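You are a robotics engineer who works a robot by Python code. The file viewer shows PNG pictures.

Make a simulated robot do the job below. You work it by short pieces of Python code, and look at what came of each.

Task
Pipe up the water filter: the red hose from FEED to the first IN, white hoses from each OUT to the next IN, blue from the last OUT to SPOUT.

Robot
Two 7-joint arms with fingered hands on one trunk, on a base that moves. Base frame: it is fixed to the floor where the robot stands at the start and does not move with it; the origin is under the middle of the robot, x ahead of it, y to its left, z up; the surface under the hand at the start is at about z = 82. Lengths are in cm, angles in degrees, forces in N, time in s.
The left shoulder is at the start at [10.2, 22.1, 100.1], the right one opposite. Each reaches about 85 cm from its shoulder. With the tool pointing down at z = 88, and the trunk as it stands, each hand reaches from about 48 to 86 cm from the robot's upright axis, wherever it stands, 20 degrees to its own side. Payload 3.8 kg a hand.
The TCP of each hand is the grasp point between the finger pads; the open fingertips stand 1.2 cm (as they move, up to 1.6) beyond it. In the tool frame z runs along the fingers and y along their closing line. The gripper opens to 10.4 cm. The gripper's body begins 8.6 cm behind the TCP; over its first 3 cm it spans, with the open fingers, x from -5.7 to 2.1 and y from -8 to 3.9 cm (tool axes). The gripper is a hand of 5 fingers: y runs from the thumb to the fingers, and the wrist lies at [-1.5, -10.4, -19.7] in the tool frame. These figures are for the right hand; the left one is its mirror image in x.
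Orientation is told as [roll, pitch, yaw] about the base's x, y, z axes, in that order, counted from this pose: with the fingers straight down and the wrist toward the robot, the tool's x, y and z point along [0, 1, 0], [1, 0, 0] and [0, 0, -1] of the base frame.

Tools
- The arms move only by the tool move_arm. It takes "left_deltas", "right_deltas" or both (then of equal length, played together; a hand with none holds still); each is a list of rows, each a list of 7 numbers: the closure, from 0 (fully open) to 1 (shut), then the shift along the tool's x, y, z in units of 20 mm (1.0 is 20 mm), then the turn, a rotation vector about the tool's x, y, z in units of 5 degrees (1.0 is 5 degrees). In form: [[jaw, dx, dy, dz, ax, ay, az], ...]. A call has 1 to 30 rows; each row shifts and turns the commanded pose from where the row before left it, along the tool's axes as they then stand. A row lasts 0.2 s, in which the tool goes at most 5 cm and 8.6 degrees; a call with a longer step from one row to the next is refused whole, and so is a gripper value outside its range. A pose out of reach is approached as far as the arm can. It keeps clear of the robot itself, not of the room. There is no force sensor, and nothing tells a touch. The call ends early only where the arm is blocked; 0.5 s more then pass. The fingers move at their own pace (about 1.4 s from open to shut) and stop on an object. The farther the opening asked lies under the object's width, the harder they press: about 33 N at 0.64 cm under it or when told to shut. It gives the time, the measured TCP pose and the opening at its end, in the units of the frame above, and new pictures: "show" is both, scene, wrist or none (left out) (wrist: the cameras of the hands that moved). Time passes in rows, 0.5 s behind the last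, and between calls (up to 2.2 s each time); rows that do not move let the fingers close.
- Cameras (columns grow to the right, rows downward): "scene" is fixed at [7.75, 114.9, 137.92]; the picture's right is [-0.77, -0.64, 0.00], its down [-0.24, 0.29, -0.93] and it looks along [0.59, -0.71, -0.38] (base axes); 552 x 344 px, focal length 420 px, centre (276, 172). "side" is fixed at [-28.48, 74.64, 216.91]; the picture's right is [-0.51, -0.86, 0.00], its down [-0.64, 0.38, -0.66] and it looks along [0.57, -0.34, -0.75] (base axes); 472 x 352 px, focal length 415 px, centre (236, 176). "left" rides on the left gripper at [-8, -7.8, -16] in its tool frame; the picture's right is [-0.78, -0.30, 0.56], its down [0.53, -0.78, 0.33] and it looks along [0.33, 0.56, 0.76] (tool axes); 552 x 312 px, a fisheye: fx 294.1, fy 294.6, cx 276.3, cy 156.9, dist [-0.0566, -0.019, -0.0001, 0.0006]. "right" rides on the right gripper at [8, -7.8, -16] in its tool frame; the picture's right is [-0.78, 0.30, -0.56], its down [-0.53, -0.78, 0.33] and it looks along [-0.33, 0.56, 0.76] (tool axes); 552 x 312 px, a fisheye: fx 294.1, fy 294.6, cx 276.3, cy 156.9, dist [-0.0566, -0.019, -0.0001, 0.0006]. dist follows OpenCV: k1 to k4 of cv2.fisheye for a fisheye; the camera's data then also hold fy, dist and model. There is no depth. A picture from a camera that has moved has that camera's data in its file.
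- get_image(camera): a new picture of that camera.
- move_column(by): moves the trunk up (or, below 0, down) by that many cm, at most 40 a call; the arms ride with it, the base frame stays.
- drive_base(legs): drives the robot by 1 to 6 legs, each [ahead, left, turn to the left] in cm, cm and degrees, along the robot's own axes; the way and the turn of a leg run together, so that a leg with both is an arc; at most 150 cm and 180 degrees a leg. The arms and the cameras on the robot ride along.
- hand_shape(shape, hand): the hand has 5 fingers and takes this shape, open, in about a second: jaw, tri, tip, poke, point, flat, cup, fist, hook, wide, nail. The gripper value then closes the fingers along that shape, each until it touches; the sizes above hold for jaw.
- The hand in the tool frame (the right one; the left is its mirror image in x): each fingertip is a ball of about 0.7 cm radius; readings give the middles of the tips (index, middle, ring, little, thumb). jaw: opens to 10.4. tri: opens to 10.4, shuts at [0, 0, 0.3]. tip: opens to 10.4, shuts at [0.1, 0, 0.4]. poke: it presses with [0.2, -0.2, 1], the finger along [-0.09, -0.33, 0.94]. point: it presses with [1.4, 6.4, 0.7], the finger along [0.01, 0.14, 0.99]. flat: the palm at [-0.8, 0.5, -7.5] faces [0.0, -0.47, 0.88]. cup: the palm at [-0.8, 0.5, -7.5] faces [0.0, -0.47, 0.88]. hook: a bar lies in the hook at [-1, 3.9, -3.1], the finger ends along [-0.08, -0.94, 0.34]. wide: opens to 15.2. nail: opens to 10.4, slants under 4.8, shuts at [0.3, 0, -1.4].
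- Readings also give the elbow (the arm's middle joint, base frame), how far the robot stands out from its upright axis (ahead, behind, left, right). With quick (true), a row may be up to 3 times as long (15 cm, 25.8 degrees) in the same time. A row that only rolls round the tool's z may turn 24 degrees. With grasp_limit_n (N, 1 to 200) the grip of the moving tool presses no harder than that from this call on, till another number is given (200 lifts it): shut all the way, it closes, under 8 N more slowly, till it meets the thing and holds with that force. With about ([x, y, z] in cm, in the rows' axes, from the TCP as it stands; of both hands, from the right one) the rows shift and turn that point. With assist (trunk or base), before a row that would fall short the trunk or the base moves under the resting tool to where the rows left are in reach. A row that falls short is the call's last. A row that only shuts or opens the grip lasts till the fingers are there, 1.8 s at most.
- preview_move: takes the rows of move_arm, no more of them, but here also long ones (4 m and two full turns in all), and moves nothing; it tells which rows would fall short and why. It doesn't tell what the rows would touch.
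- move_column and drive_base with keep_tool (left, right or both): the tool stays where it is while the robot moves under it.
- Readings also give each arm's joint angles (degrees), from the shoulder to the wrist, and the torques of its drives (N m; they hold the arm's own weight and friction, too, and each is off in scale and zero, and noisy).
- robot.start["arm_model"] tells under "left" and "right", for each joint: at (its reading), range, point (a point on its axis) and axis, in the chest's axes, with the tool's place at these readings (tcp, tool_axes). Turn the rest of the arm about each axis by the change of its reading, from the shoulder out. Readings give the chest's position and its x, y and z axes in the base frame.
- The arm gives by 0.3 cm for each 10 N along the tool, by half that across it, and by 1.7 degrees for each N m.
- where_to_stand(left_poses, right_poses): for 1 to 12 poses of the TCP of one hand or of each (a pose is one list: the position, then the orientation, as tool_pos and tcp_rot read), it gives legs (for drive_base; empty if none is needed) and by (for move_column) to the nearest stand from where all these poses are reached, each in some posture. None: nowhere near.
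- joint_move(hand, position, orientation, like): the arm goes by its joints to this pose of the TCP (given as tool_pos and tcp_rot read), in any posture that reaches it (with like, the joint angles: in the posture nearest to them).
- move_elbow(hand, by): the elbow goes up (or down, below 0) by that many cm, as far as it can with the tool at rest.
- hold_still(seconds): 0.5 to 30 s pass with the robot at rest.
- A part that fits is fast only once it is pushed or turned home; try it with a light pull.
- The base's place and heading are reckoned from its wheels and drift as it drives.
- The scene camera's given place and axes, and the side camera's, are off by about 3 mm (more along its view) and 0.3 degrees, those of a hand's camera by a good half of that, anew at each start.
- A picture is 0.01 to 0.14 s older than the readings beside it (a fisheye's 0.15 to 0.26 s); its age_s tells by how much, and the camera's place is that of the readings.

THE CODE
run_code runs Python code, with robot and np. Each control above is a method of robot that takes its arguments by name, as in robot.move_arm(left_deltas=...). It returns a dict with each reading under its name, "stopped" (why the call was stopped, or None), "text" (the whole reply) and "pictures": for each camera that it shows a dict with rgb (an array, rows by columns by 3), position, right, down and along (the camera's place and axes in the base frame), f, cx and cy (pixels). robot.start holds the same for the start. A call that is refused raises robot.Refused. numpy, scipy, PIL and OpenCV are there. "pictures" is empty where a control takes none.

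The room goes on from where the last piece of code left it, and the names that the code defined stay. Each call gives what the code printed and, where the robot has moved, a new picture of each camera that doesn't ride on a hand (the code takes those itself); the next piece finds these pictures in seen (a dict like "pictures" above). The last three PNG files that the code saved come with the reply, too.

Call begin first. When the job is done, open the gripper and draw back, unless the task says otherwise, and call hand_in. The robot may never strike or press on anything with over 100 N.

Request:
begin()

```text
The code runs in /workdir/runs/start0.
clock: 0.0
left_tool_pos: [61.35, 8.22, 123.17]
left_tcp_rot: [0.0, -0.1, 0.0]
left_width: 10.34
left_shape: jaw
left_fingertips: [[-0.63, 5.81, 0.33], [1.15, 5.92, 0.4], [2.79, 6.02, -0.03], [4.33, 5.68, -1.89], [0.0, -5.94, 0.23]]
left_joint angles: [137.4, -0.8, -32.3, 39.4, 35.4, -114.7, 22.7]
left_joint torques: [14.5, 1.44, 2.69, 3.41, -0.23, 0.72, 0.04]
left_elbow: [34.72, 20.24, 116.01]
right_tool_pos: [47.25, -26.26, 126.43]
right_tcp_rot: [-0.1, 0.0, -0.1]
right_width: 10.34
right_shape: jaw
right_fingertips: [[0.61, 5.79, 0.33], [-1.14, 5.9, 0.35], [-2.82, 5.83, -0.01], [-4.26, 5.71, -1.9], [0.01, -5.84, 0.2]]
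right_joint angles: [161.2, 43.8, -77.6, 72.5, -85.8, 115.2, -149.2]
right_joint torques: [9.48, -5.32, 4.4, -0.84, -0.39, -0.64, -0.01]
right_elbow: [23.57, -40.25, 118.89]
trunk travel left (down, up): [-10.0, 35.6]
robot x, y, heading: [-0.18, 0.26, 0.1]
stands out: [69.0, 31.6, 29.0, 47.3]
chest position: [6.59, -0.06, 101.48]
chest axes: [[0.9458, 0.0, -0.3246], [0.0, 1.0, 0.0001], [0.3246, -0.0001, 0.9458]]
at 0 s; pictures: scene, side
```

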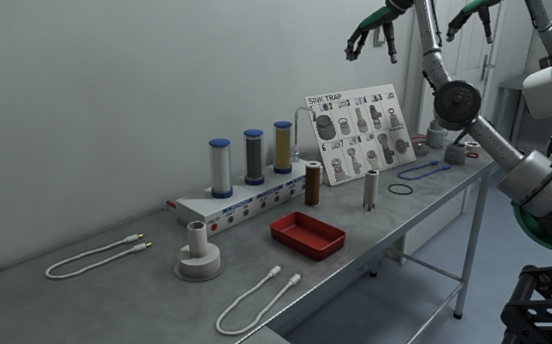

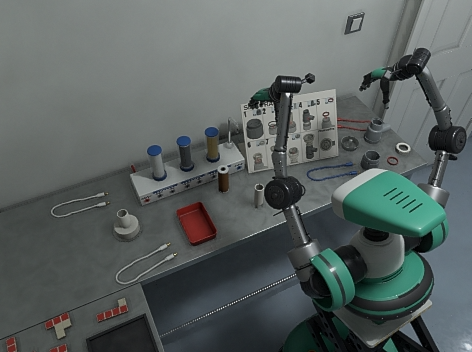

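```python
from PIL import Image
import cv2, json
def save(p,name,s=2,crop=None):
    a=p['rgb']
    im=Image.fromarray(np.asarray(a).astype(np.uint8))
    if crop: im=im.crop(crop)
    im=im.resize((int(im.width*s),int(im.height*s)),Image.BICUBIC)
    im.save(name)
print(robot.start.keys())
print(robot.start['arm_model'])
for c in ['left','right','scene']:
    r=robot.get_image(camera=c)
    print(r['text'])
    p=r['pictures'][c]
    print({k:v for k,v in p.items() if k!='rgb'})
    save(p,c+'.png',2.5)
```

```text
dict_keys(['stopped', 'text', 'clock', 'left_tool_pos', 'left_tcp_rot', 'left_width', 'left_shape', 'left_fingertips', 'left_joint angles', 'left_joint torques', 'left_elbow', 'right_tool_pos', 'right_tcp_rot', 'right_width', 'right_shape', 'right_fingertips', 'right_joint angles', 'right_joint torques', 'right_elbow', 'trunk travel left (down, up)', 'robot x, y, heading', 'stands out', 'chest position', 'chest axes', 'pictures', 'arm_model'])
{'left': {'at': [137.43, -0.84, -32.28, 39.43, 35.41, -114.72, 22.69], 'range': [[-66.0, 170.0], [-23.0, 147.0], [-147.0, 147.0], [2.0, 144.0], [-164.0, 164.0], [-115.0, 115.0], [-172.0, 172.0]], 'point': [[3.96, 15.21, 0.02], [3.96, 22.12, 0.01], [9.88, 21.99, 6.47], [21.84, 20.11, 23.2], [25.84, 17.62, 33.04], [28.59, 9.8, 53.74], [33.14, 9.8, 50.66]], 'axis': [[0.0, -1.0, 0.0001], [-0.7367, 0.0001, 0.6762], [-0.6761, 0.0147, -0.7366], [0.385, -0.8454, -0.3702], [-0.1232, 0.3505, -0.9284], [-0.2163, -0.9226, -0.3196], [-0.8283, 0.0001, 0.5603]], 'slides': [False, False, False, False, False, False, False], 'tcp': [44.86, 8.3, 38.47], 'tool_axes': [[0.0001, 1.0, 0.0], [0.946, -0.0001, 0.3243], [0.3243, 0.0, -0.946]]}, 'right': {'at': [161.25, 43.84, -77.63, 72.48, -85.84, 115.16, -149.21], 'range': [[-66.0, 170.0], [-23.0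, 147.0], [-147.0, 147.0], [2.0, 144.0], [-164.0, 164.0], [-115.0, 115.0], [-172.0, 172.0]], 'point': [[3.96, -15.2, 0.02], [3.96, -22.1, 0.02], [5.98, -28.17, 6.0], [10.76, -40.24, 22.07], [12.28, -37.96, 32.62], [14.14, -27.62, 52.29], [18.69, -27.62, 49.21]], 'axis': [[0.0, -1.0, 0.0001], [0.947, 0.0, -0.3211], [0.2316, -0.6926, 0.6832], [-0.9727, -0.1545, 0.1731], [0.0834, 0.4635, 0.8822], [-0.2865, 0.859, -0.4243], [0.8284, -0.0003, -0.5601]], 'slides': [False, False, False, False, False, False, False], 'tcp': [30.42, -26.13, 37.03], 'tool_axes': [[0.0002, 1.0, -0.0002], [0.9459, -0.0002, 0.3245], [0.3245, -0.0003, -0.9459]]}}
taken
{'position': array([ 53.63,   0.38, 139.2 ]), 'right': array([-0.2954, -0.7758, -0.5576]), 'down': array([-0.777 ,  0.5346, -0.3322]), 'along': array([ 0.5558,  0.335 , -0.7608]), 'f': 294.1, 'cx': 276.3, 'cy': 156.9, 'fy': 294.6, 'dist': array([-0.0566, -0.019 , -0.0001,  0.0006]), 'model': 'fisheye', 'age_s': 0.232}
taken
{'position': array([ 39.42, -18.24, 142.55]), 'right': array([ 0.2962, -0.776 ,  0.5569]), 'down': array([-0.7778, -0.5343, -0.331 ]), 'along': array([ 0.5545, -0.3351, -0.7617]), 'f': 294.1, 'cx': 276.3, 'cy': 156.9, 'fy': 294.6, 'dist': array([-0.0566, -0.019 , -0.0001,  0.0006]), 'model': 'fisheye', 'age_s': 0.2}
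taken
{'position': array([  7.75, 114.9 , 137.92]), 'right': array([-0.7686, -0.6398,  0.    ]), 'down': array([-0.2412,  0.2897, -0.9262]), 'along': array([ 0.5926, -0.7119, -0.377 ]), 'f': 419.7, 'cx': 276.0, 'cy': 172.0, 'age_s': 0.023}
at 0 s; pictures: left.png, right.png, scene.png
```

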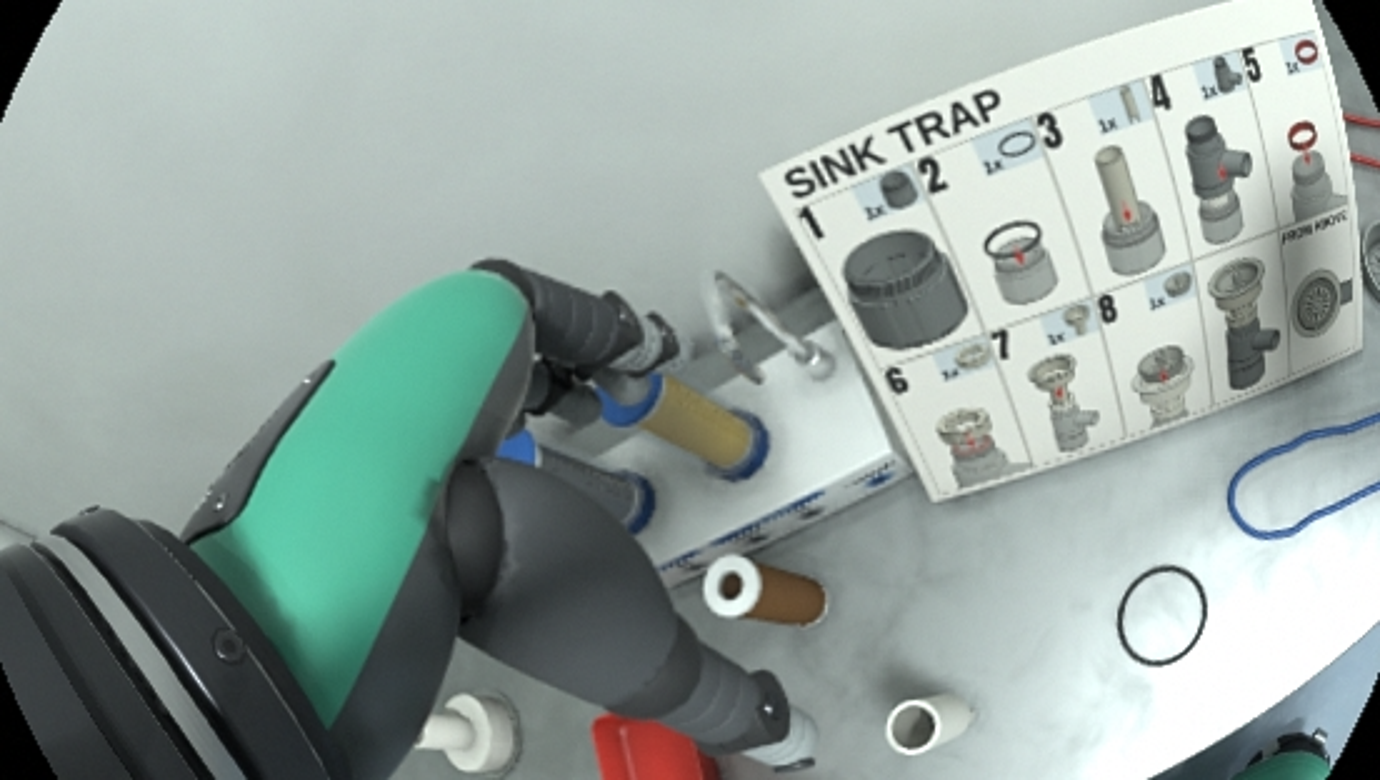

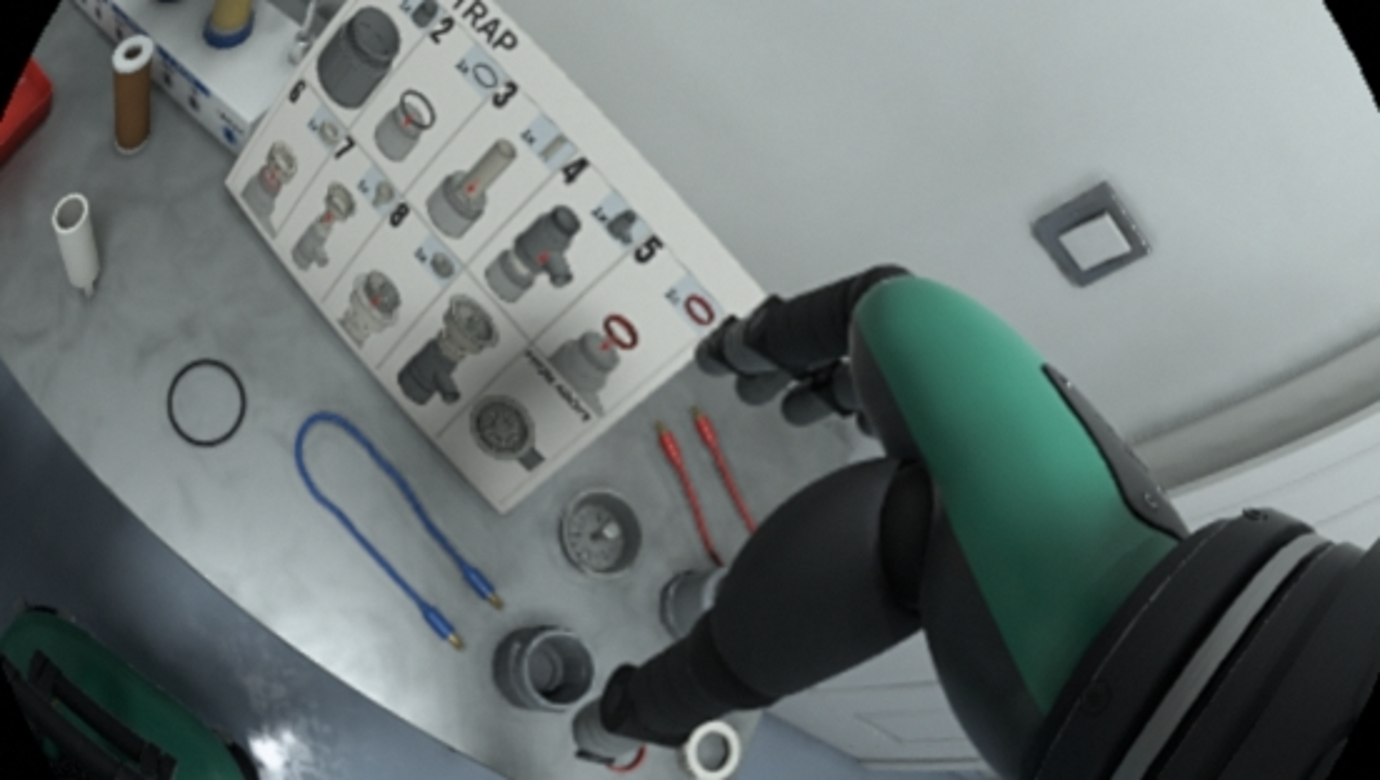

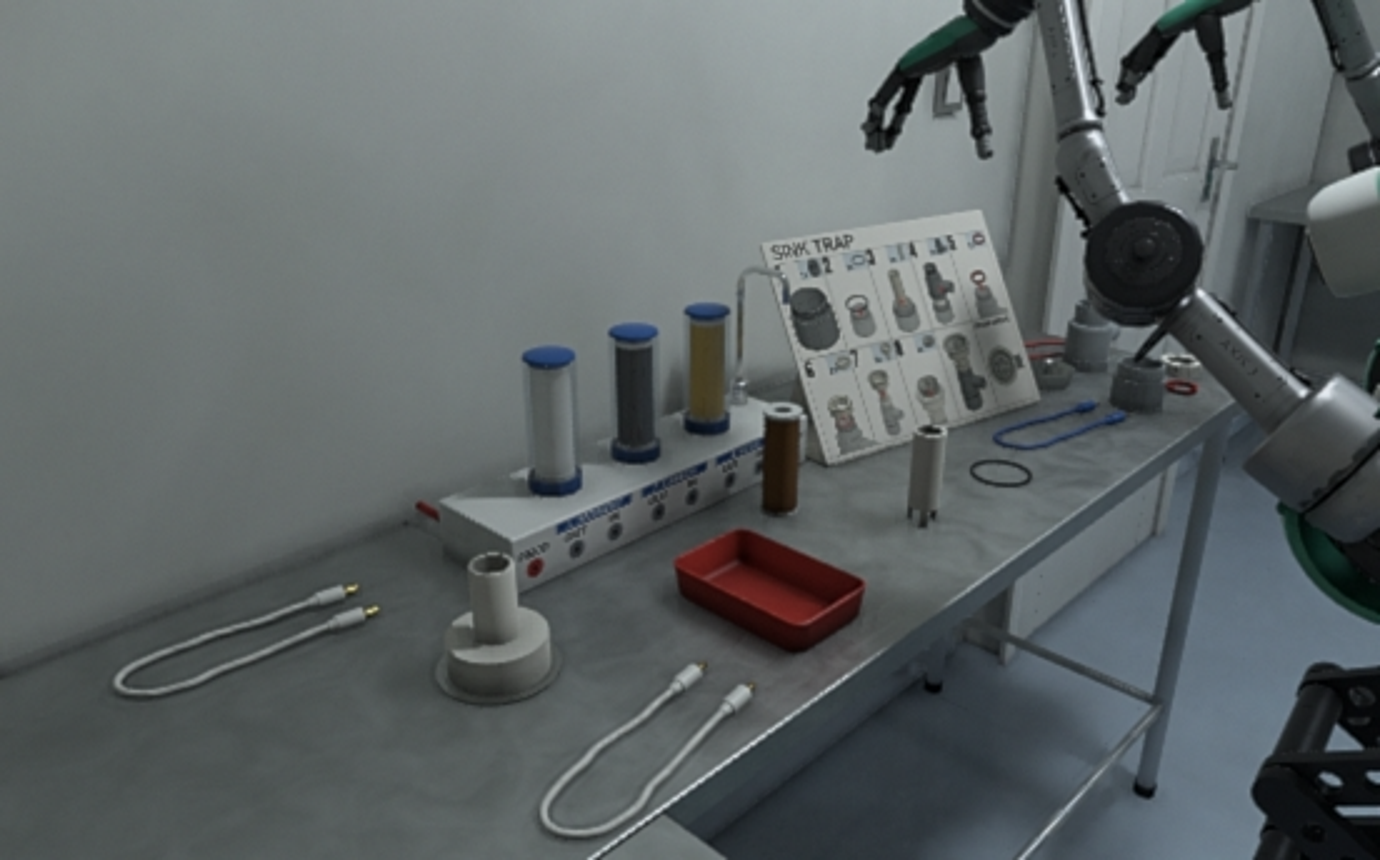

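```python
from scipy.spatial.transform import Rotation as Rot
from PIL import ImageDraw
np.set_printoptions(precision=2,suppress=True,linewidth=160)
def ray(p,u,v):
    fx=p['f']; fy=p.get('fy',fx)
    x=(u-p['cx'])/fx; y=(v-p['cy'])/fy
    if p.get('model')=='fisheye':
        td=np.hypot(x,y); k=p['dist']; t=td
        for _ in range(20):
            f=t*(1+k[0]*t**2+k[1]*t**4+k[2]*t**6+k[3]*t**8)-td
            df=1+3*k[0]*t**2+5*k[1]*t**4+7*k[2]*t**6+9*k[3]*t**8
            t-=f/df
        s=np.sin(t)/max(td,1e-9)
        d=np.array([x*s,y*s,np.cos(t)])
    else:
        d=np.array([x,y,1.0])
    w=d[0]*np.array(p['right'])+d[1]*np.array(p['down'])+d[2]*np.array(p['along'])
    return np.array(p['position'],float),w/np.linalg.norm(w)
def proj(p,X):
    d=np.array(X,float)-np.array(p['position'])
    x,y,z=d@np.array(p['right']),d@np.array(p['down']),d@np.array(p['along'])
    fx=p['f']; fy=p.get('fy',fx)
    if p.get('model')=='fisheye':
        r=np.hypot(x,y); t=np.arctan2(r,z); k=p['dist']
        td=t*(1+k[0]*t**2+k[1]*t**4+k[2]*t**6+k[3]*t**8)
        return np.array([p['cx']+fx*td*x/max(r,1e-9),p['cy']+fy*td*y/max(r,1e-9)])
    return np.array([p['cx']+fx*x/z,p['cy']+fy*y/z])
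def onz(p,u,v,z):
    o,d=ray(p,u,v); return o+d*(z-o[2])/d[2]
def tri(obs):
    A=np.zeros((3,3));b=np.zeros(3)
    for p,u,v in obs:
        o,d=ray(p,u,v); M=np.eye(3)-np.outer(d,d); A+=M;b+=M@o
    X=np.linalg.solve(A,b)
    return X,[float(np.round(np.linalg.norm(proj(p,X)-[u,v]),2)) for p,u,v in obs]
def pic(c):
    return robot.get_image(camera=c)['pictures'][c]
def view(p,name,crop=None,s=None,grid=True,marks=None,gain=None):
    a=np.asarray(p['rgb']).astype(np.float32)
    if crop is None: crop=(0,0,a.shape[1],a.shape[0])
    x0,y0,x1,y1=[int(c) for c in crop]
    if s is None: s=max(1,int(min(1400/(x1-x0),1000/(y1-y0))))
    im=Image.fromarray(a.astype(np.uint8)).crop((x0,y0,x1,y1))
    if gain:
        b=np.asarray(im).astype(np.float32); lo,hi=np.percentile(b,0.5),np.percentile(b,99.8)
        im=Image.fromarray(np.clip((b-lo)/(hi-lo)*255,0,255).astype(np.uint8))
    im=im.resize((int(im.width*s),int(im.height*s)),Image.BICUBIC)
    dr=ImageDraw.Draw(im)
    if grid:
        st=10 if (x1-x0)<=200 else (20 if (x1-x0)<=320 else 50)
        for x in range((x0+st-1)//st*st,x1,st):
            X=(x-x0+0.5)*s; dr.line([(X,0),(X,8)],fill=(255,255,0)); dr.text((X+2,8),str(x),fill=(255,255,0))
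            for y in range((y0+st-1)//st*st,y1,st):
                Y=(y-y0+0.5)*s; dr.point([(X,Y),(X+1,Y),(X,Y+1),(X-1,Y),(X,Y-1)],fill=(255,0,255))
        for y in range((y0+st-1)//st*st,y1,st):
            Y=(y-y0+0.5)*s; dr.line([(0,Y),(8,Y)],fill=(255,255,0)); dr.text((10,Y-5),str(y),fill=(255,255,0))
    if marks is not None:
        for m in marks:
            q=proj(p,m) if len(m)==3 else m
            X=(q[0]-x0+0.5)*s;Y=(q[1]-y0+0.5)*s
            dr.line([(X-5,Y),(X+5,Y)],fill=(0,255,0));dr.line([(X,Y-5),(X,Y+5)],fill=(0,255,0))
    im.save(name); return im
S0=pic('scene');D0=pic('side');L0=pic('left');R0=pic('right')
view(S0,'a.png',(160,110,340,250),gain=1)
view(D0,'b.png',(110,110,290,250),gain=1)
view(D0,'c.png',(290,90,440,210),gain=1)
```

```text
at 0 s; pictures: a.png, b.png, c.png
```

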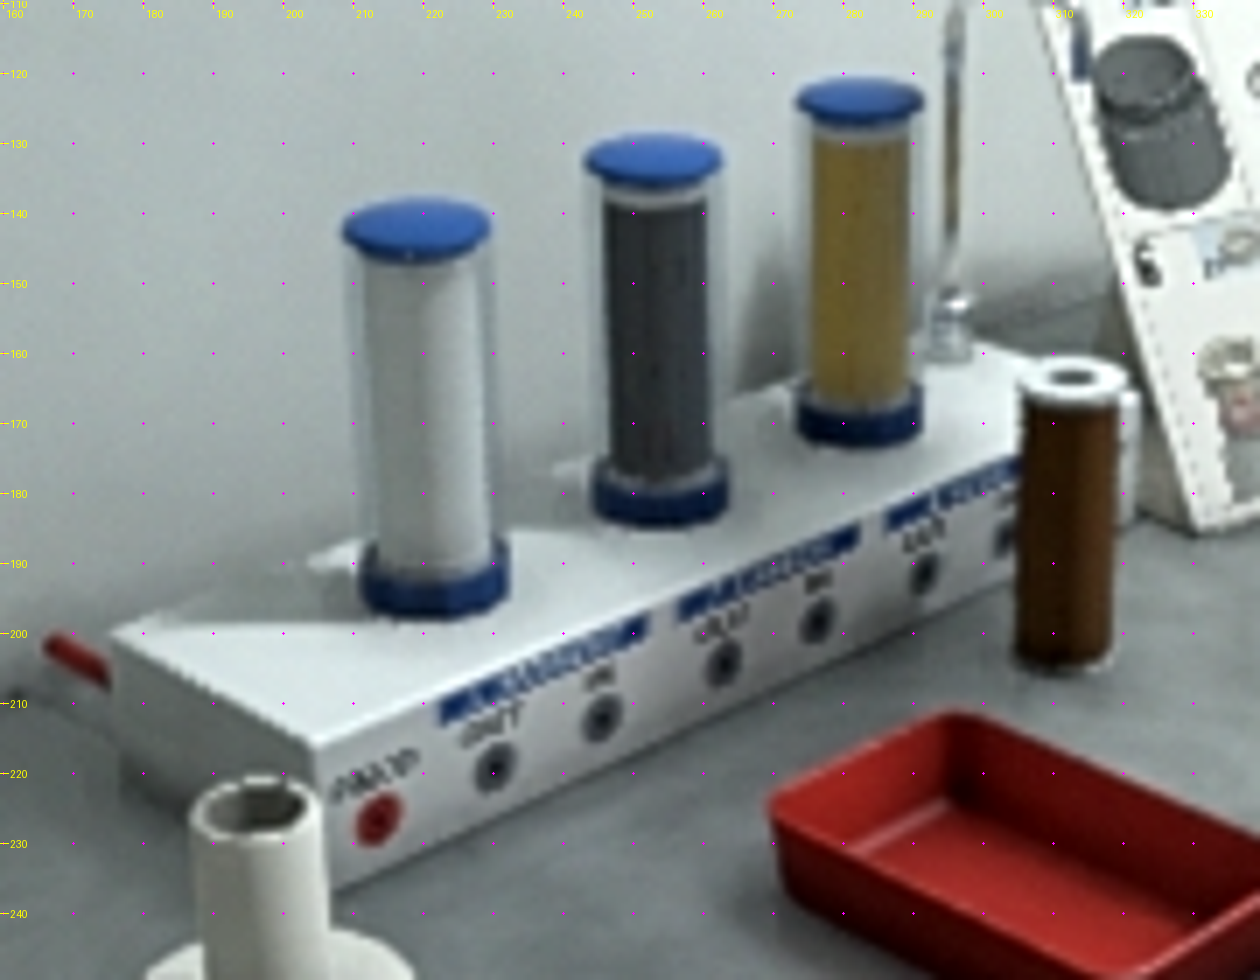

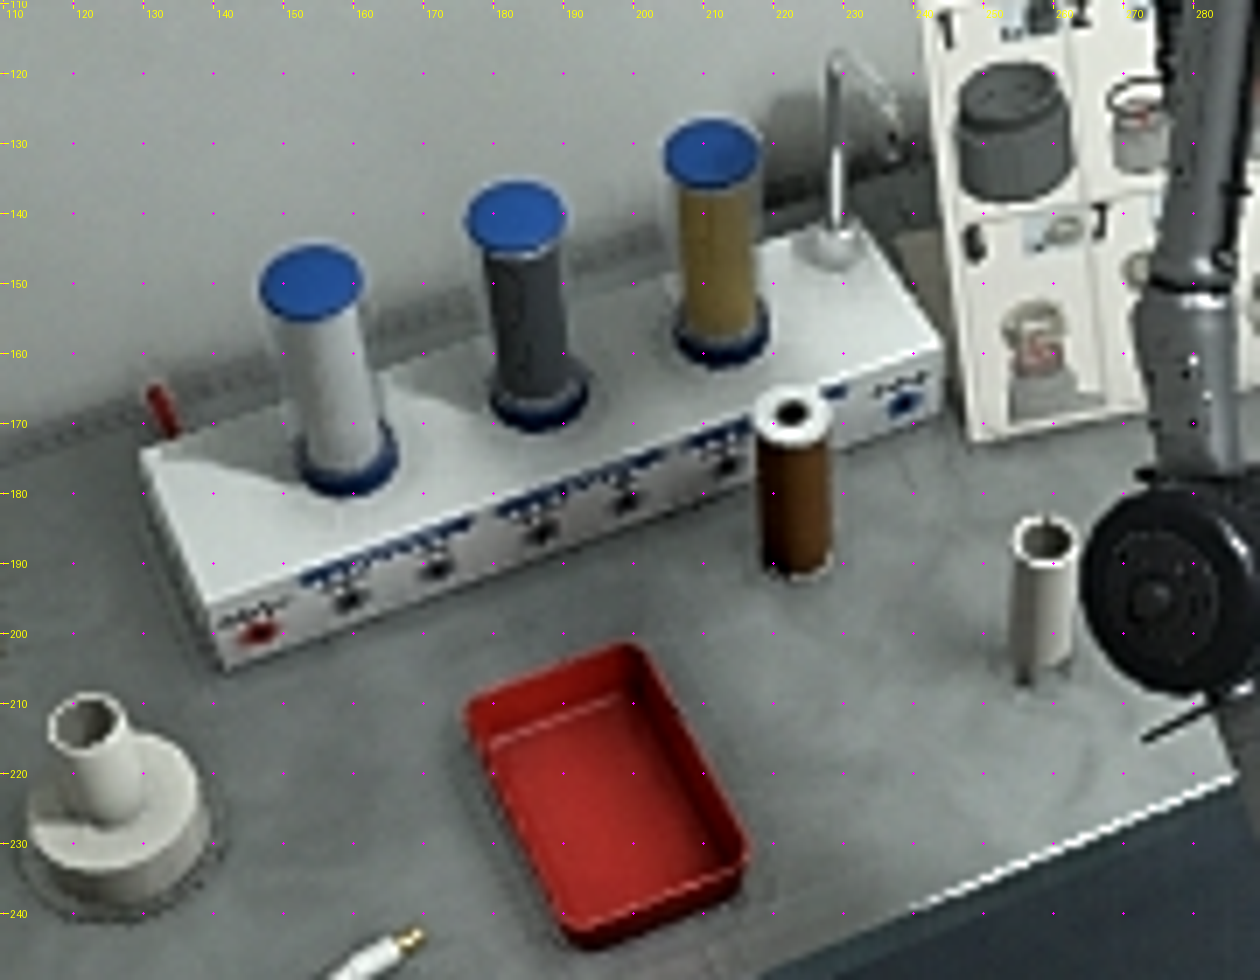

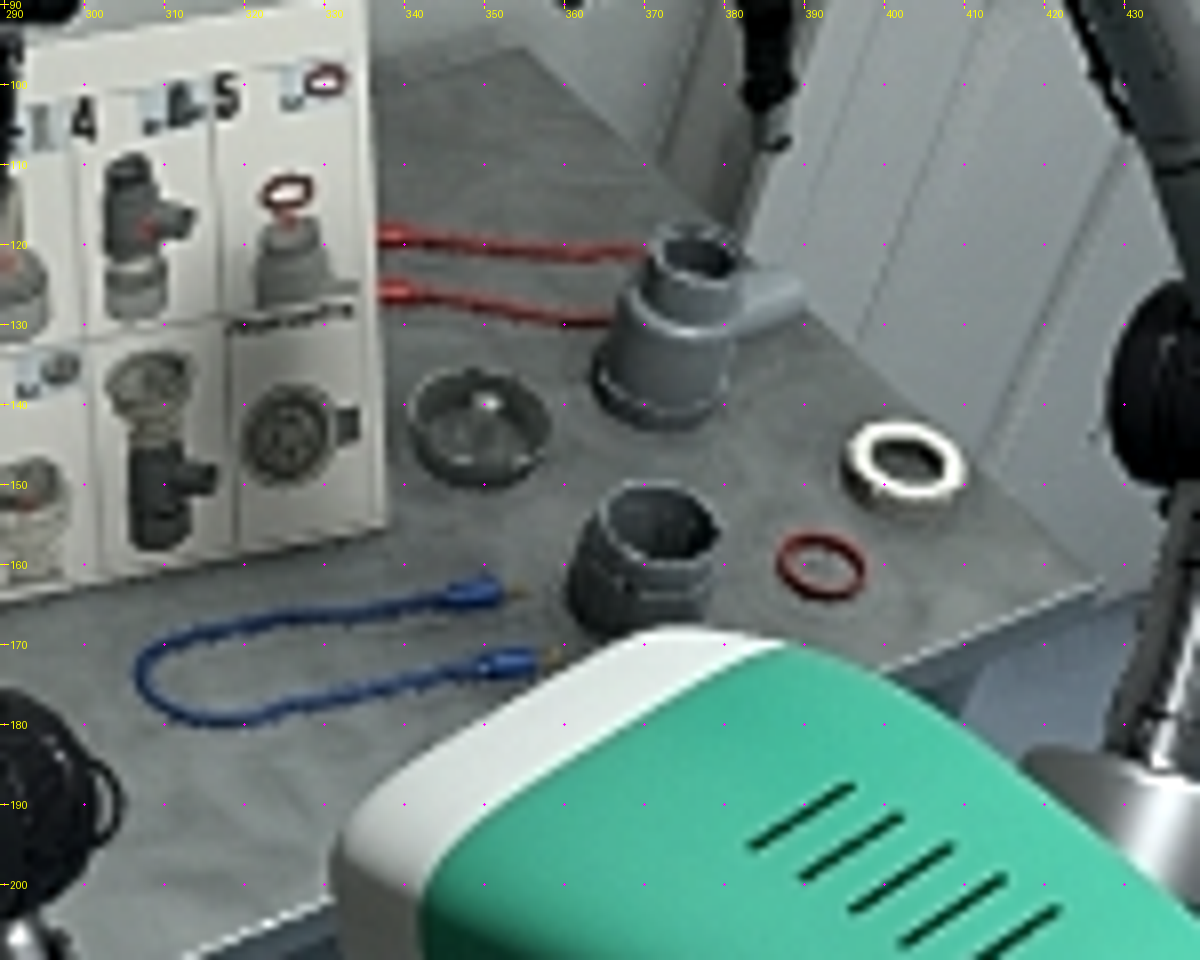

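```python
pairs={'feed':((213.5,226.5),(146.5,200)),'p1':((230,219),(159,195.3)),'p2':((245.3,212),(172,190.7)),'p3':((262.7,204.3),(186.7,185.6)),'p4':((276.3,198.3),(199,181)),'p5':((291.4,191.6),(213.3,176)),
'brown_top':((312.7,163.3),(222.6,168.5)),'tl':((204.5,216),(139.5,196)),'bl':((175.5,200),(129.8,174.5)),'cap1':((219,142),(154,150)),'cap3':((282.3,123.7),(211.3,131.5)),'wt':((196,224.5),(122,213)),'tube':((371.7,172),(259,187))}
for k,(a,b) in pairs.items(): print(k,*tri([(S0,*a),(D0,*b)]))
for k,q in {'tray':[(176,211),(200,201.5),(216,231),(191,243)],'edge':[(220,248),(285,220),(427,162)],'far':[(354,95.5),(110,174)],'blue':[(349,163.5),(353,172.5),(307,173)],'red':[(339,119),(339,126),(367,130)],'card':[(248,172.5),(337.5,155.5)],'spout':[(238.5,167)]}.items():
    print(k,[onz(D0,*u,85 if k in('tray','spout') else 82) for u in q])
view(D0,'a.png',(20,170,220,330),gain=1)
view(S0,'b.png',(30,210,330,344),gain=1)
```

```text
feed [80.36 52.53 84.32] [0.58, 0.35]
p1 [79.86 47.18 84.47] [0.36, 0.22]
p2 [79.57 41.55 84.34] [0.62, 0.4]
p3 [78.89 35.11 84.43] [0.62, 0.41]
p4 [78.58 29.48 84.34] [0.52, 0.35]
p5 [78.05 22.91 84.3 ] [0.6, 0.41]
brown_top [71.27 21.91 94.84] [0.75, 0.53]
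tl [80.7  54.82 88.12] [1.06, 0.65]
bl [93.29 54.   88.34] [0.9, 0.57]
cap1 [ 86.13  43.78 103.61] [0.91, 0.61]
cap3 [ 84.18  19.72 103.7 ] [1.07, 0.79]
wt [72.46 64.15 92.71] [0.96, 0.55]
tube [56.67 13.92 93.45] [0.79, 0.55]
tray [array([68.53, 44.71, 85.  ]), array([67.93, 34.35, 85.  ]), array([52.17, 35.67, 85.  ]), array([52.23, 46.24, 85.  ])]
edge [array([46.52, 37.18, 82.  ]), array([44.62,  8.69, 82.  ]), array([ 38.24, -64.35,  82.  ])]
far [array([ 91.69, -68.59,  82.  ]), array([103.69,  60.21,  82.  ])]
blue [array([ 55.35, -33.69,  82.  ]), array([ 50.29, -31.59,  82.  ]), array([ 60.33, -14.09,  82.  ])]
red [array([ 81.12, -49.57,  82.  ]), array([ 77.09, -46.19,  82.  ]), array([ 67.97, -55.92,  82.  ])]
card [array([73.73,  7.95, 82.  ]), array([ 61.85, -32.52,  82.  ])]
spout [array([76.29, 11.28, 85.  ])]
at 0 s; pictures: a.png, b.png
```

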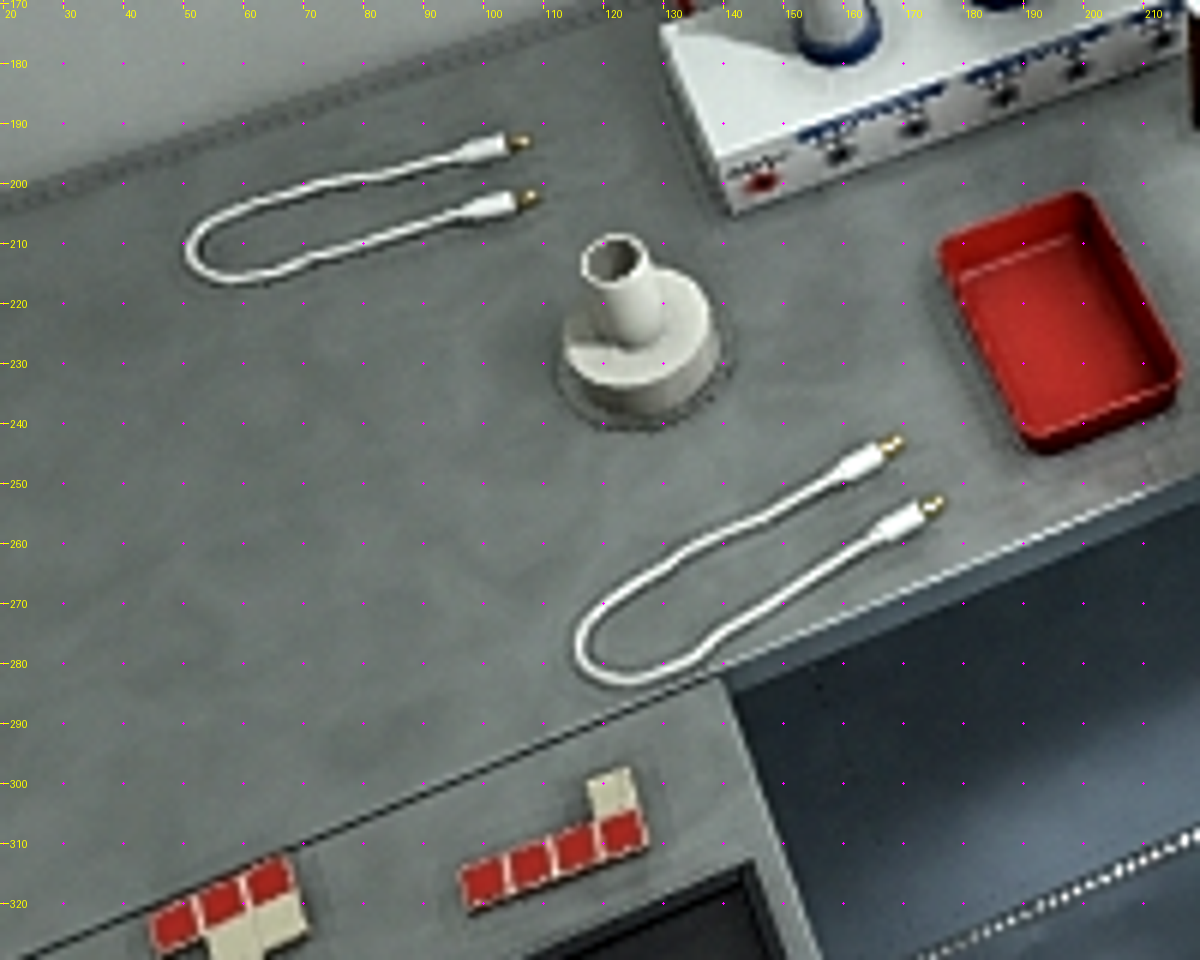

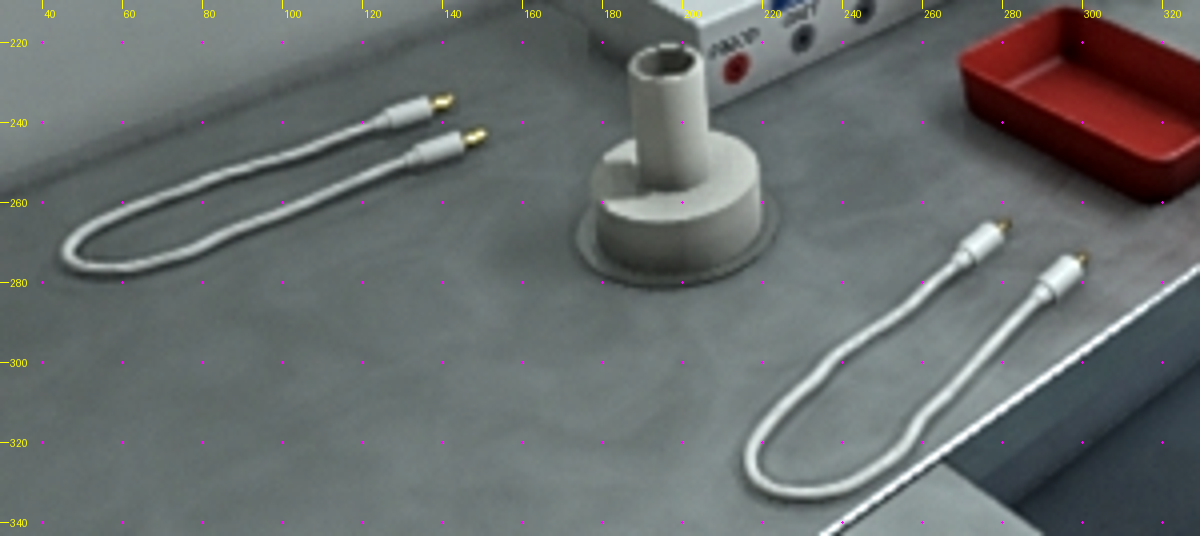

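```python
pairs={'w1a_tip':((142.5,234),(108,193)),'w1b_tip':((150.7,242.7),(109,202)),'w1a_bf':((137,235.7),(103.5,193.3)),'w1a_bb':((126.5,238.5),(97.5,194.3)),'w1b_bf':((145,244.7),(105,202.5)),'w1b_bb':((133.5,247.8),(98.5,204)),'w1loop':((46,272),(51,211)),
'w2a_tip':((282,264.8),(170,242.6)),'w2b_tip':((301,273.3),(176.5,252.6)),'w2a_bb':((272,272),(160,248)),'w2b_bb':((291.5,281),(166.5,258)),'w2loop':((218,326),(116,278)),'corner':((265,325),(139.5,282.5))}
for k,(a,b) in pairs.items(): print(k,*tri([(S0,*a),(D0,*b)]))
print(onz(D0,156,330,82), onz(D0,163,351,82))
view(D0,'a.png',None,3,gain=1)
```

```text
w1a_tip [93.67 64.72 82.54] [1.2, 0.73]
w1b_tip [88.66 65.88 82.57] [0.62, 0.37]
w1a_bf [94.01 66.29 82.76] [0.32, 0.18]
w1a_bb [94.95 68.64 82.63] [0.58, 0.34]
w1b_bf [89.11 67.33 82.58] [0.16, 0.09]
w1b_bb [89.84 69.93 82.6 ] [0.69, 0.4]
w1loop [96.48 87.61 82.27] [1.06, 0.56]
w2a_tip [57.91 52.49 82.65] [0.1, 0.05]
w2b_tip [52.76 52.22 82.56] [0.12, 0.05]
w2a_bb [57.2  56.81 83.38] [0.17, 0.09]
w2b_bb [52.13 56.46 83.26] [0.08, 0.03]
w2loop [54.33 75.2  82.86] [1.26, 0.63]
corner [48.9  68.59 81.77] [0.37, 0.18]
[30.06 70.33 82.  ] [22.75 71.1  82.  ]
at 0 s; pictures: a.png
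```

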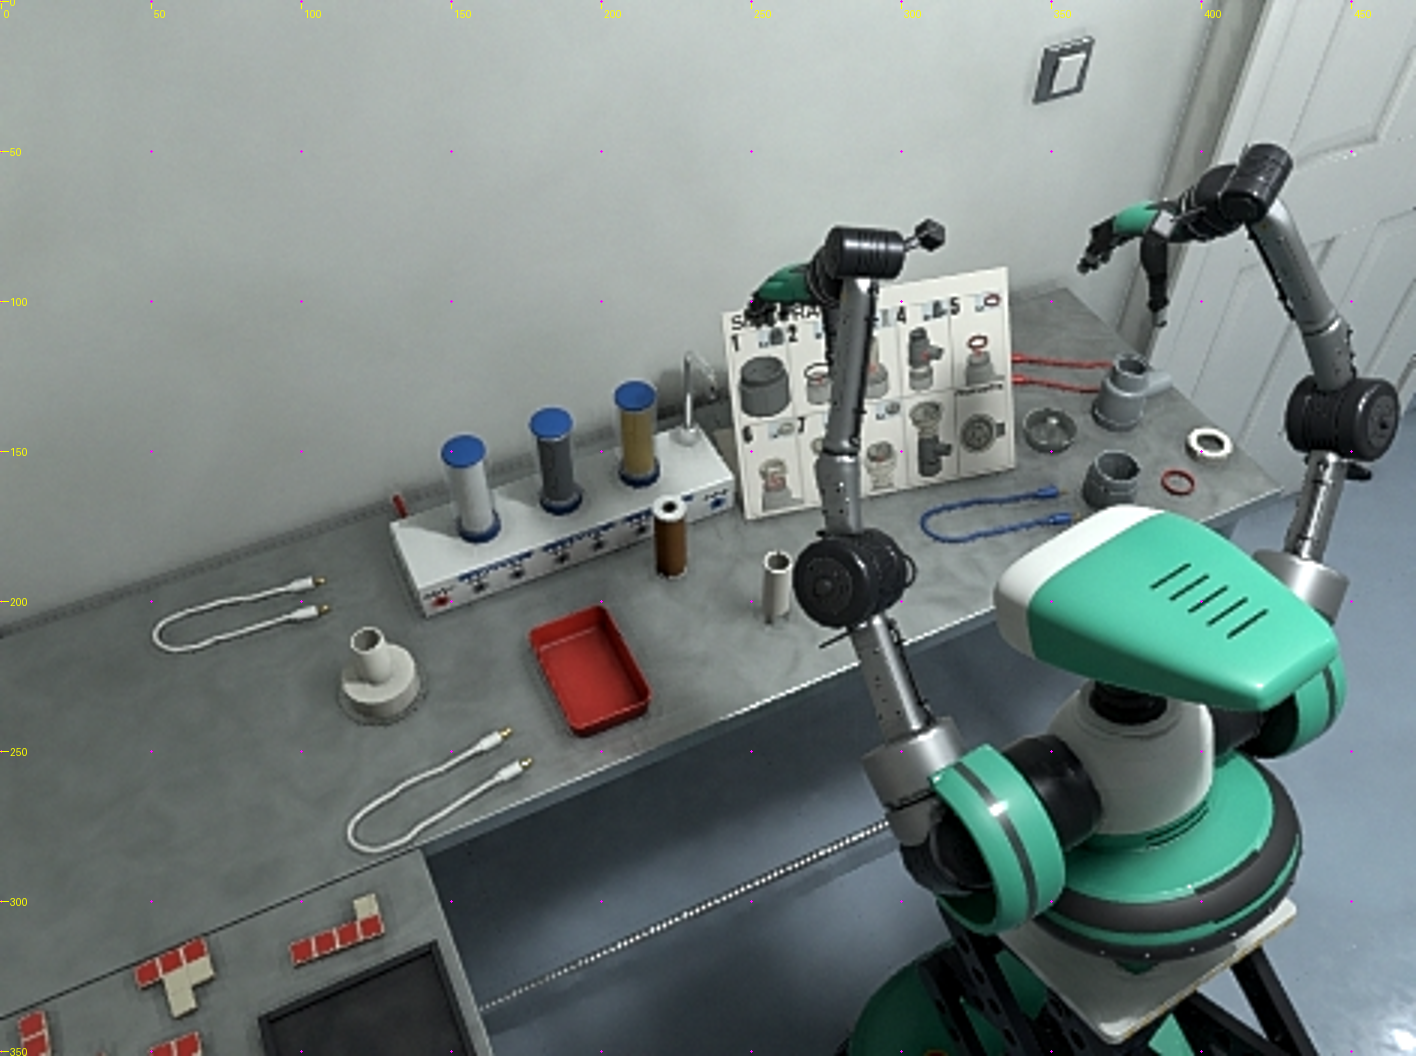

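```python
import time
for sh in ['tri','tip','nail']:
    r=robot.hand_shape(shape=sh,hand='left')
    print(sh,r['left_width'],r['left_fingertips'])
    for c in [0.7,0.86,1.0]:
        r=robot.move_arm(left_deltas=[[c,0,0,0,0,0,0]])
        print('  ',c,r['left_width'],r['left_fingertips'])
        if c==0.86:
            a=pic('left');b=pic('scene')
            im=Image.new('RGB',(1104+600,624))
            im.paste(Image.fromarray(a['rgb']).resize((1104,624),Image.BICUBIC),(0,0))
            im.paste(Image.fromarray(b['rgb']).crop((330,0,430,90)).resize((600,540),Image.BICUBIC),(1104,0))
            im.save(sh+'.png')
print(r['text'])
```

```text
tri 10.21 [[-0.82, 5.78, 0.29], [0.93, 5.89, 0.42], [2.53, -0.79, -5.04], [3.53, -0.92, -5.61], [0.0, -5.94, 0.23]]
   0.7 2.99 [[-0.94, 2.2, 0.36], [0.83, 2.32, 0.4], [2.48, -0.7, -5.5], [3.71, -0.73, -6.25], [-0.01, -2.18, 0.34]]
   0.86 1.35 [[-0.85, 1.29, 0.41], [0.93, 1.36, 0.29], [2.47, -0.73, -5.6], [3.57, -0.81, -6.17], [-0.03, -1.12, 0.23]]
   1.0 0.02 [[-0.91, 0.27, 0.35], [0.87, 0.25, 0.25], [2.53, -0.64, -5.81], [3.64, -0.78, -6.45], [0.02, -0.14, 0.22]]
tip 9.88 [[-0.01, 5.73, 0.32], [0.86, -0.61, -4.52], [2.47, -0.72, -5.5], [3.63, -0.83, -6.19], [0.01, -5.26, 0.43]]
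   0.7 2.69 [[-0.05, 2.01, 0.47], [0.89, -0.36, -4.66], [2.49, -0.76, -5.45], [3.67, -0.82, -6.21], [0.02, -2.04, 0.3]]
   0.86 1.1 [[-0.07, 1.28, 0.41], [0.89, -0.36, -4.66], [2.55, -0.67, -5.55], [3.57, -0.77, -6.23], [-0.05, -1.3, 0.31]]
   1.0 0.0 [[-0.31, 0.33, 0.4], [0.92, -0.34, -4.92], [2.52, -0.79, -5.76], [3.63, -0.83, -6.42], [0.16, -0.44, 0.2]]
nail 9.34 [[-0.16, 5.49, 0.35], [0.93, -0.38, -4.85], [2.35, -0.65, -5.67], [3.57, -0.78, -6.28], [0.17, -5.32, 0.29]]
   0.7 3.1 [[-0.16, 2.21, -1.42], [0.97, -0.41, -4.66], [2.5, -0.62, -5.45], [3.62, -0.85, -6.19], [-0.21, -2.41, -1.5]]
   0.86 1.48 [[-0.3, 1.35, -1.43], [0.97, -0.41, -4.66], [2.5, -0.62, -5.45], [3.65, -0.82, -6.23], [-0.32, -1.45, -1.4]]
   1.0 0.04 [[-0.42, 0.26, -1.32], [0.95, -0.43, -4.85], [2.53, -0.76, -5.59], [3.59, -0.76, -6.24], [-0.36, -0.71, -1.45]]
clock: 15.9
left_tool_pos: [61.34, 8.21, 123.17]
left_tcp_rot: [0.0, -0.1, 0.0]
left_width: 0.04
left_shape: nail
left_fingertips: [[-0.42, 0.26, -1.32], [0.95, -0.43, -4.85], [2.53, -0.76, -5.59], [3.59, -0.76, -6.24], [-0.36, -0.71, -1.45]]
left_joint angles: [137.4, -0.8, -32.3, 39.4, 35.4, -114.7, 22.7]
left_joint torques: [14.33, 1.35, 2.69, 3.33, -0.19, 0.68, 0.04]
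left_elbow: [34.72, 20.24, 116.01]
right_tool_pos: [47.25, -26.26, 126.43]
right_tcp_rot: [-0.1, 0.0, -0.1]
right_width: 10.34
right_shape: jaw
right_fingertips: [[0.61, 5.79, 0.33], [-1.14, 5.9, 0.35], [-2.82, 5.83, -0.01], [-4.26, 5.71, -1.9], [0.01, -5.84, 0.2]]
right_joint angles: [161.2, 43.8, -77.6, 72.5, -85.8, 115.2, -149.2]
right_joint torques: [9.4, -5.23, 4.3, -1.03, -0.4, -0.69, 0.02]
right_elbow: [23.99, -40.44, 119.04]
left joints allow a turn about the tool's z of: [40.0, -30.0]
trunk travel left (down, up): [-10.0, 35.6]
robot x, y, heading: [-0.18, 0.26, 0.1]
stands out: [66.3, 31.6, 29.0, 47.3]
chest position: [6.59, -0.06, 101.48]
chest axes: [[0.9459, 0.0, -0.3246], [0.0, 1.0, 0.0001], [0.3246, -0.0001, 0.9459]]
at 16 s; pictures: scene, side, tri.png, tip.png, nail.png
```

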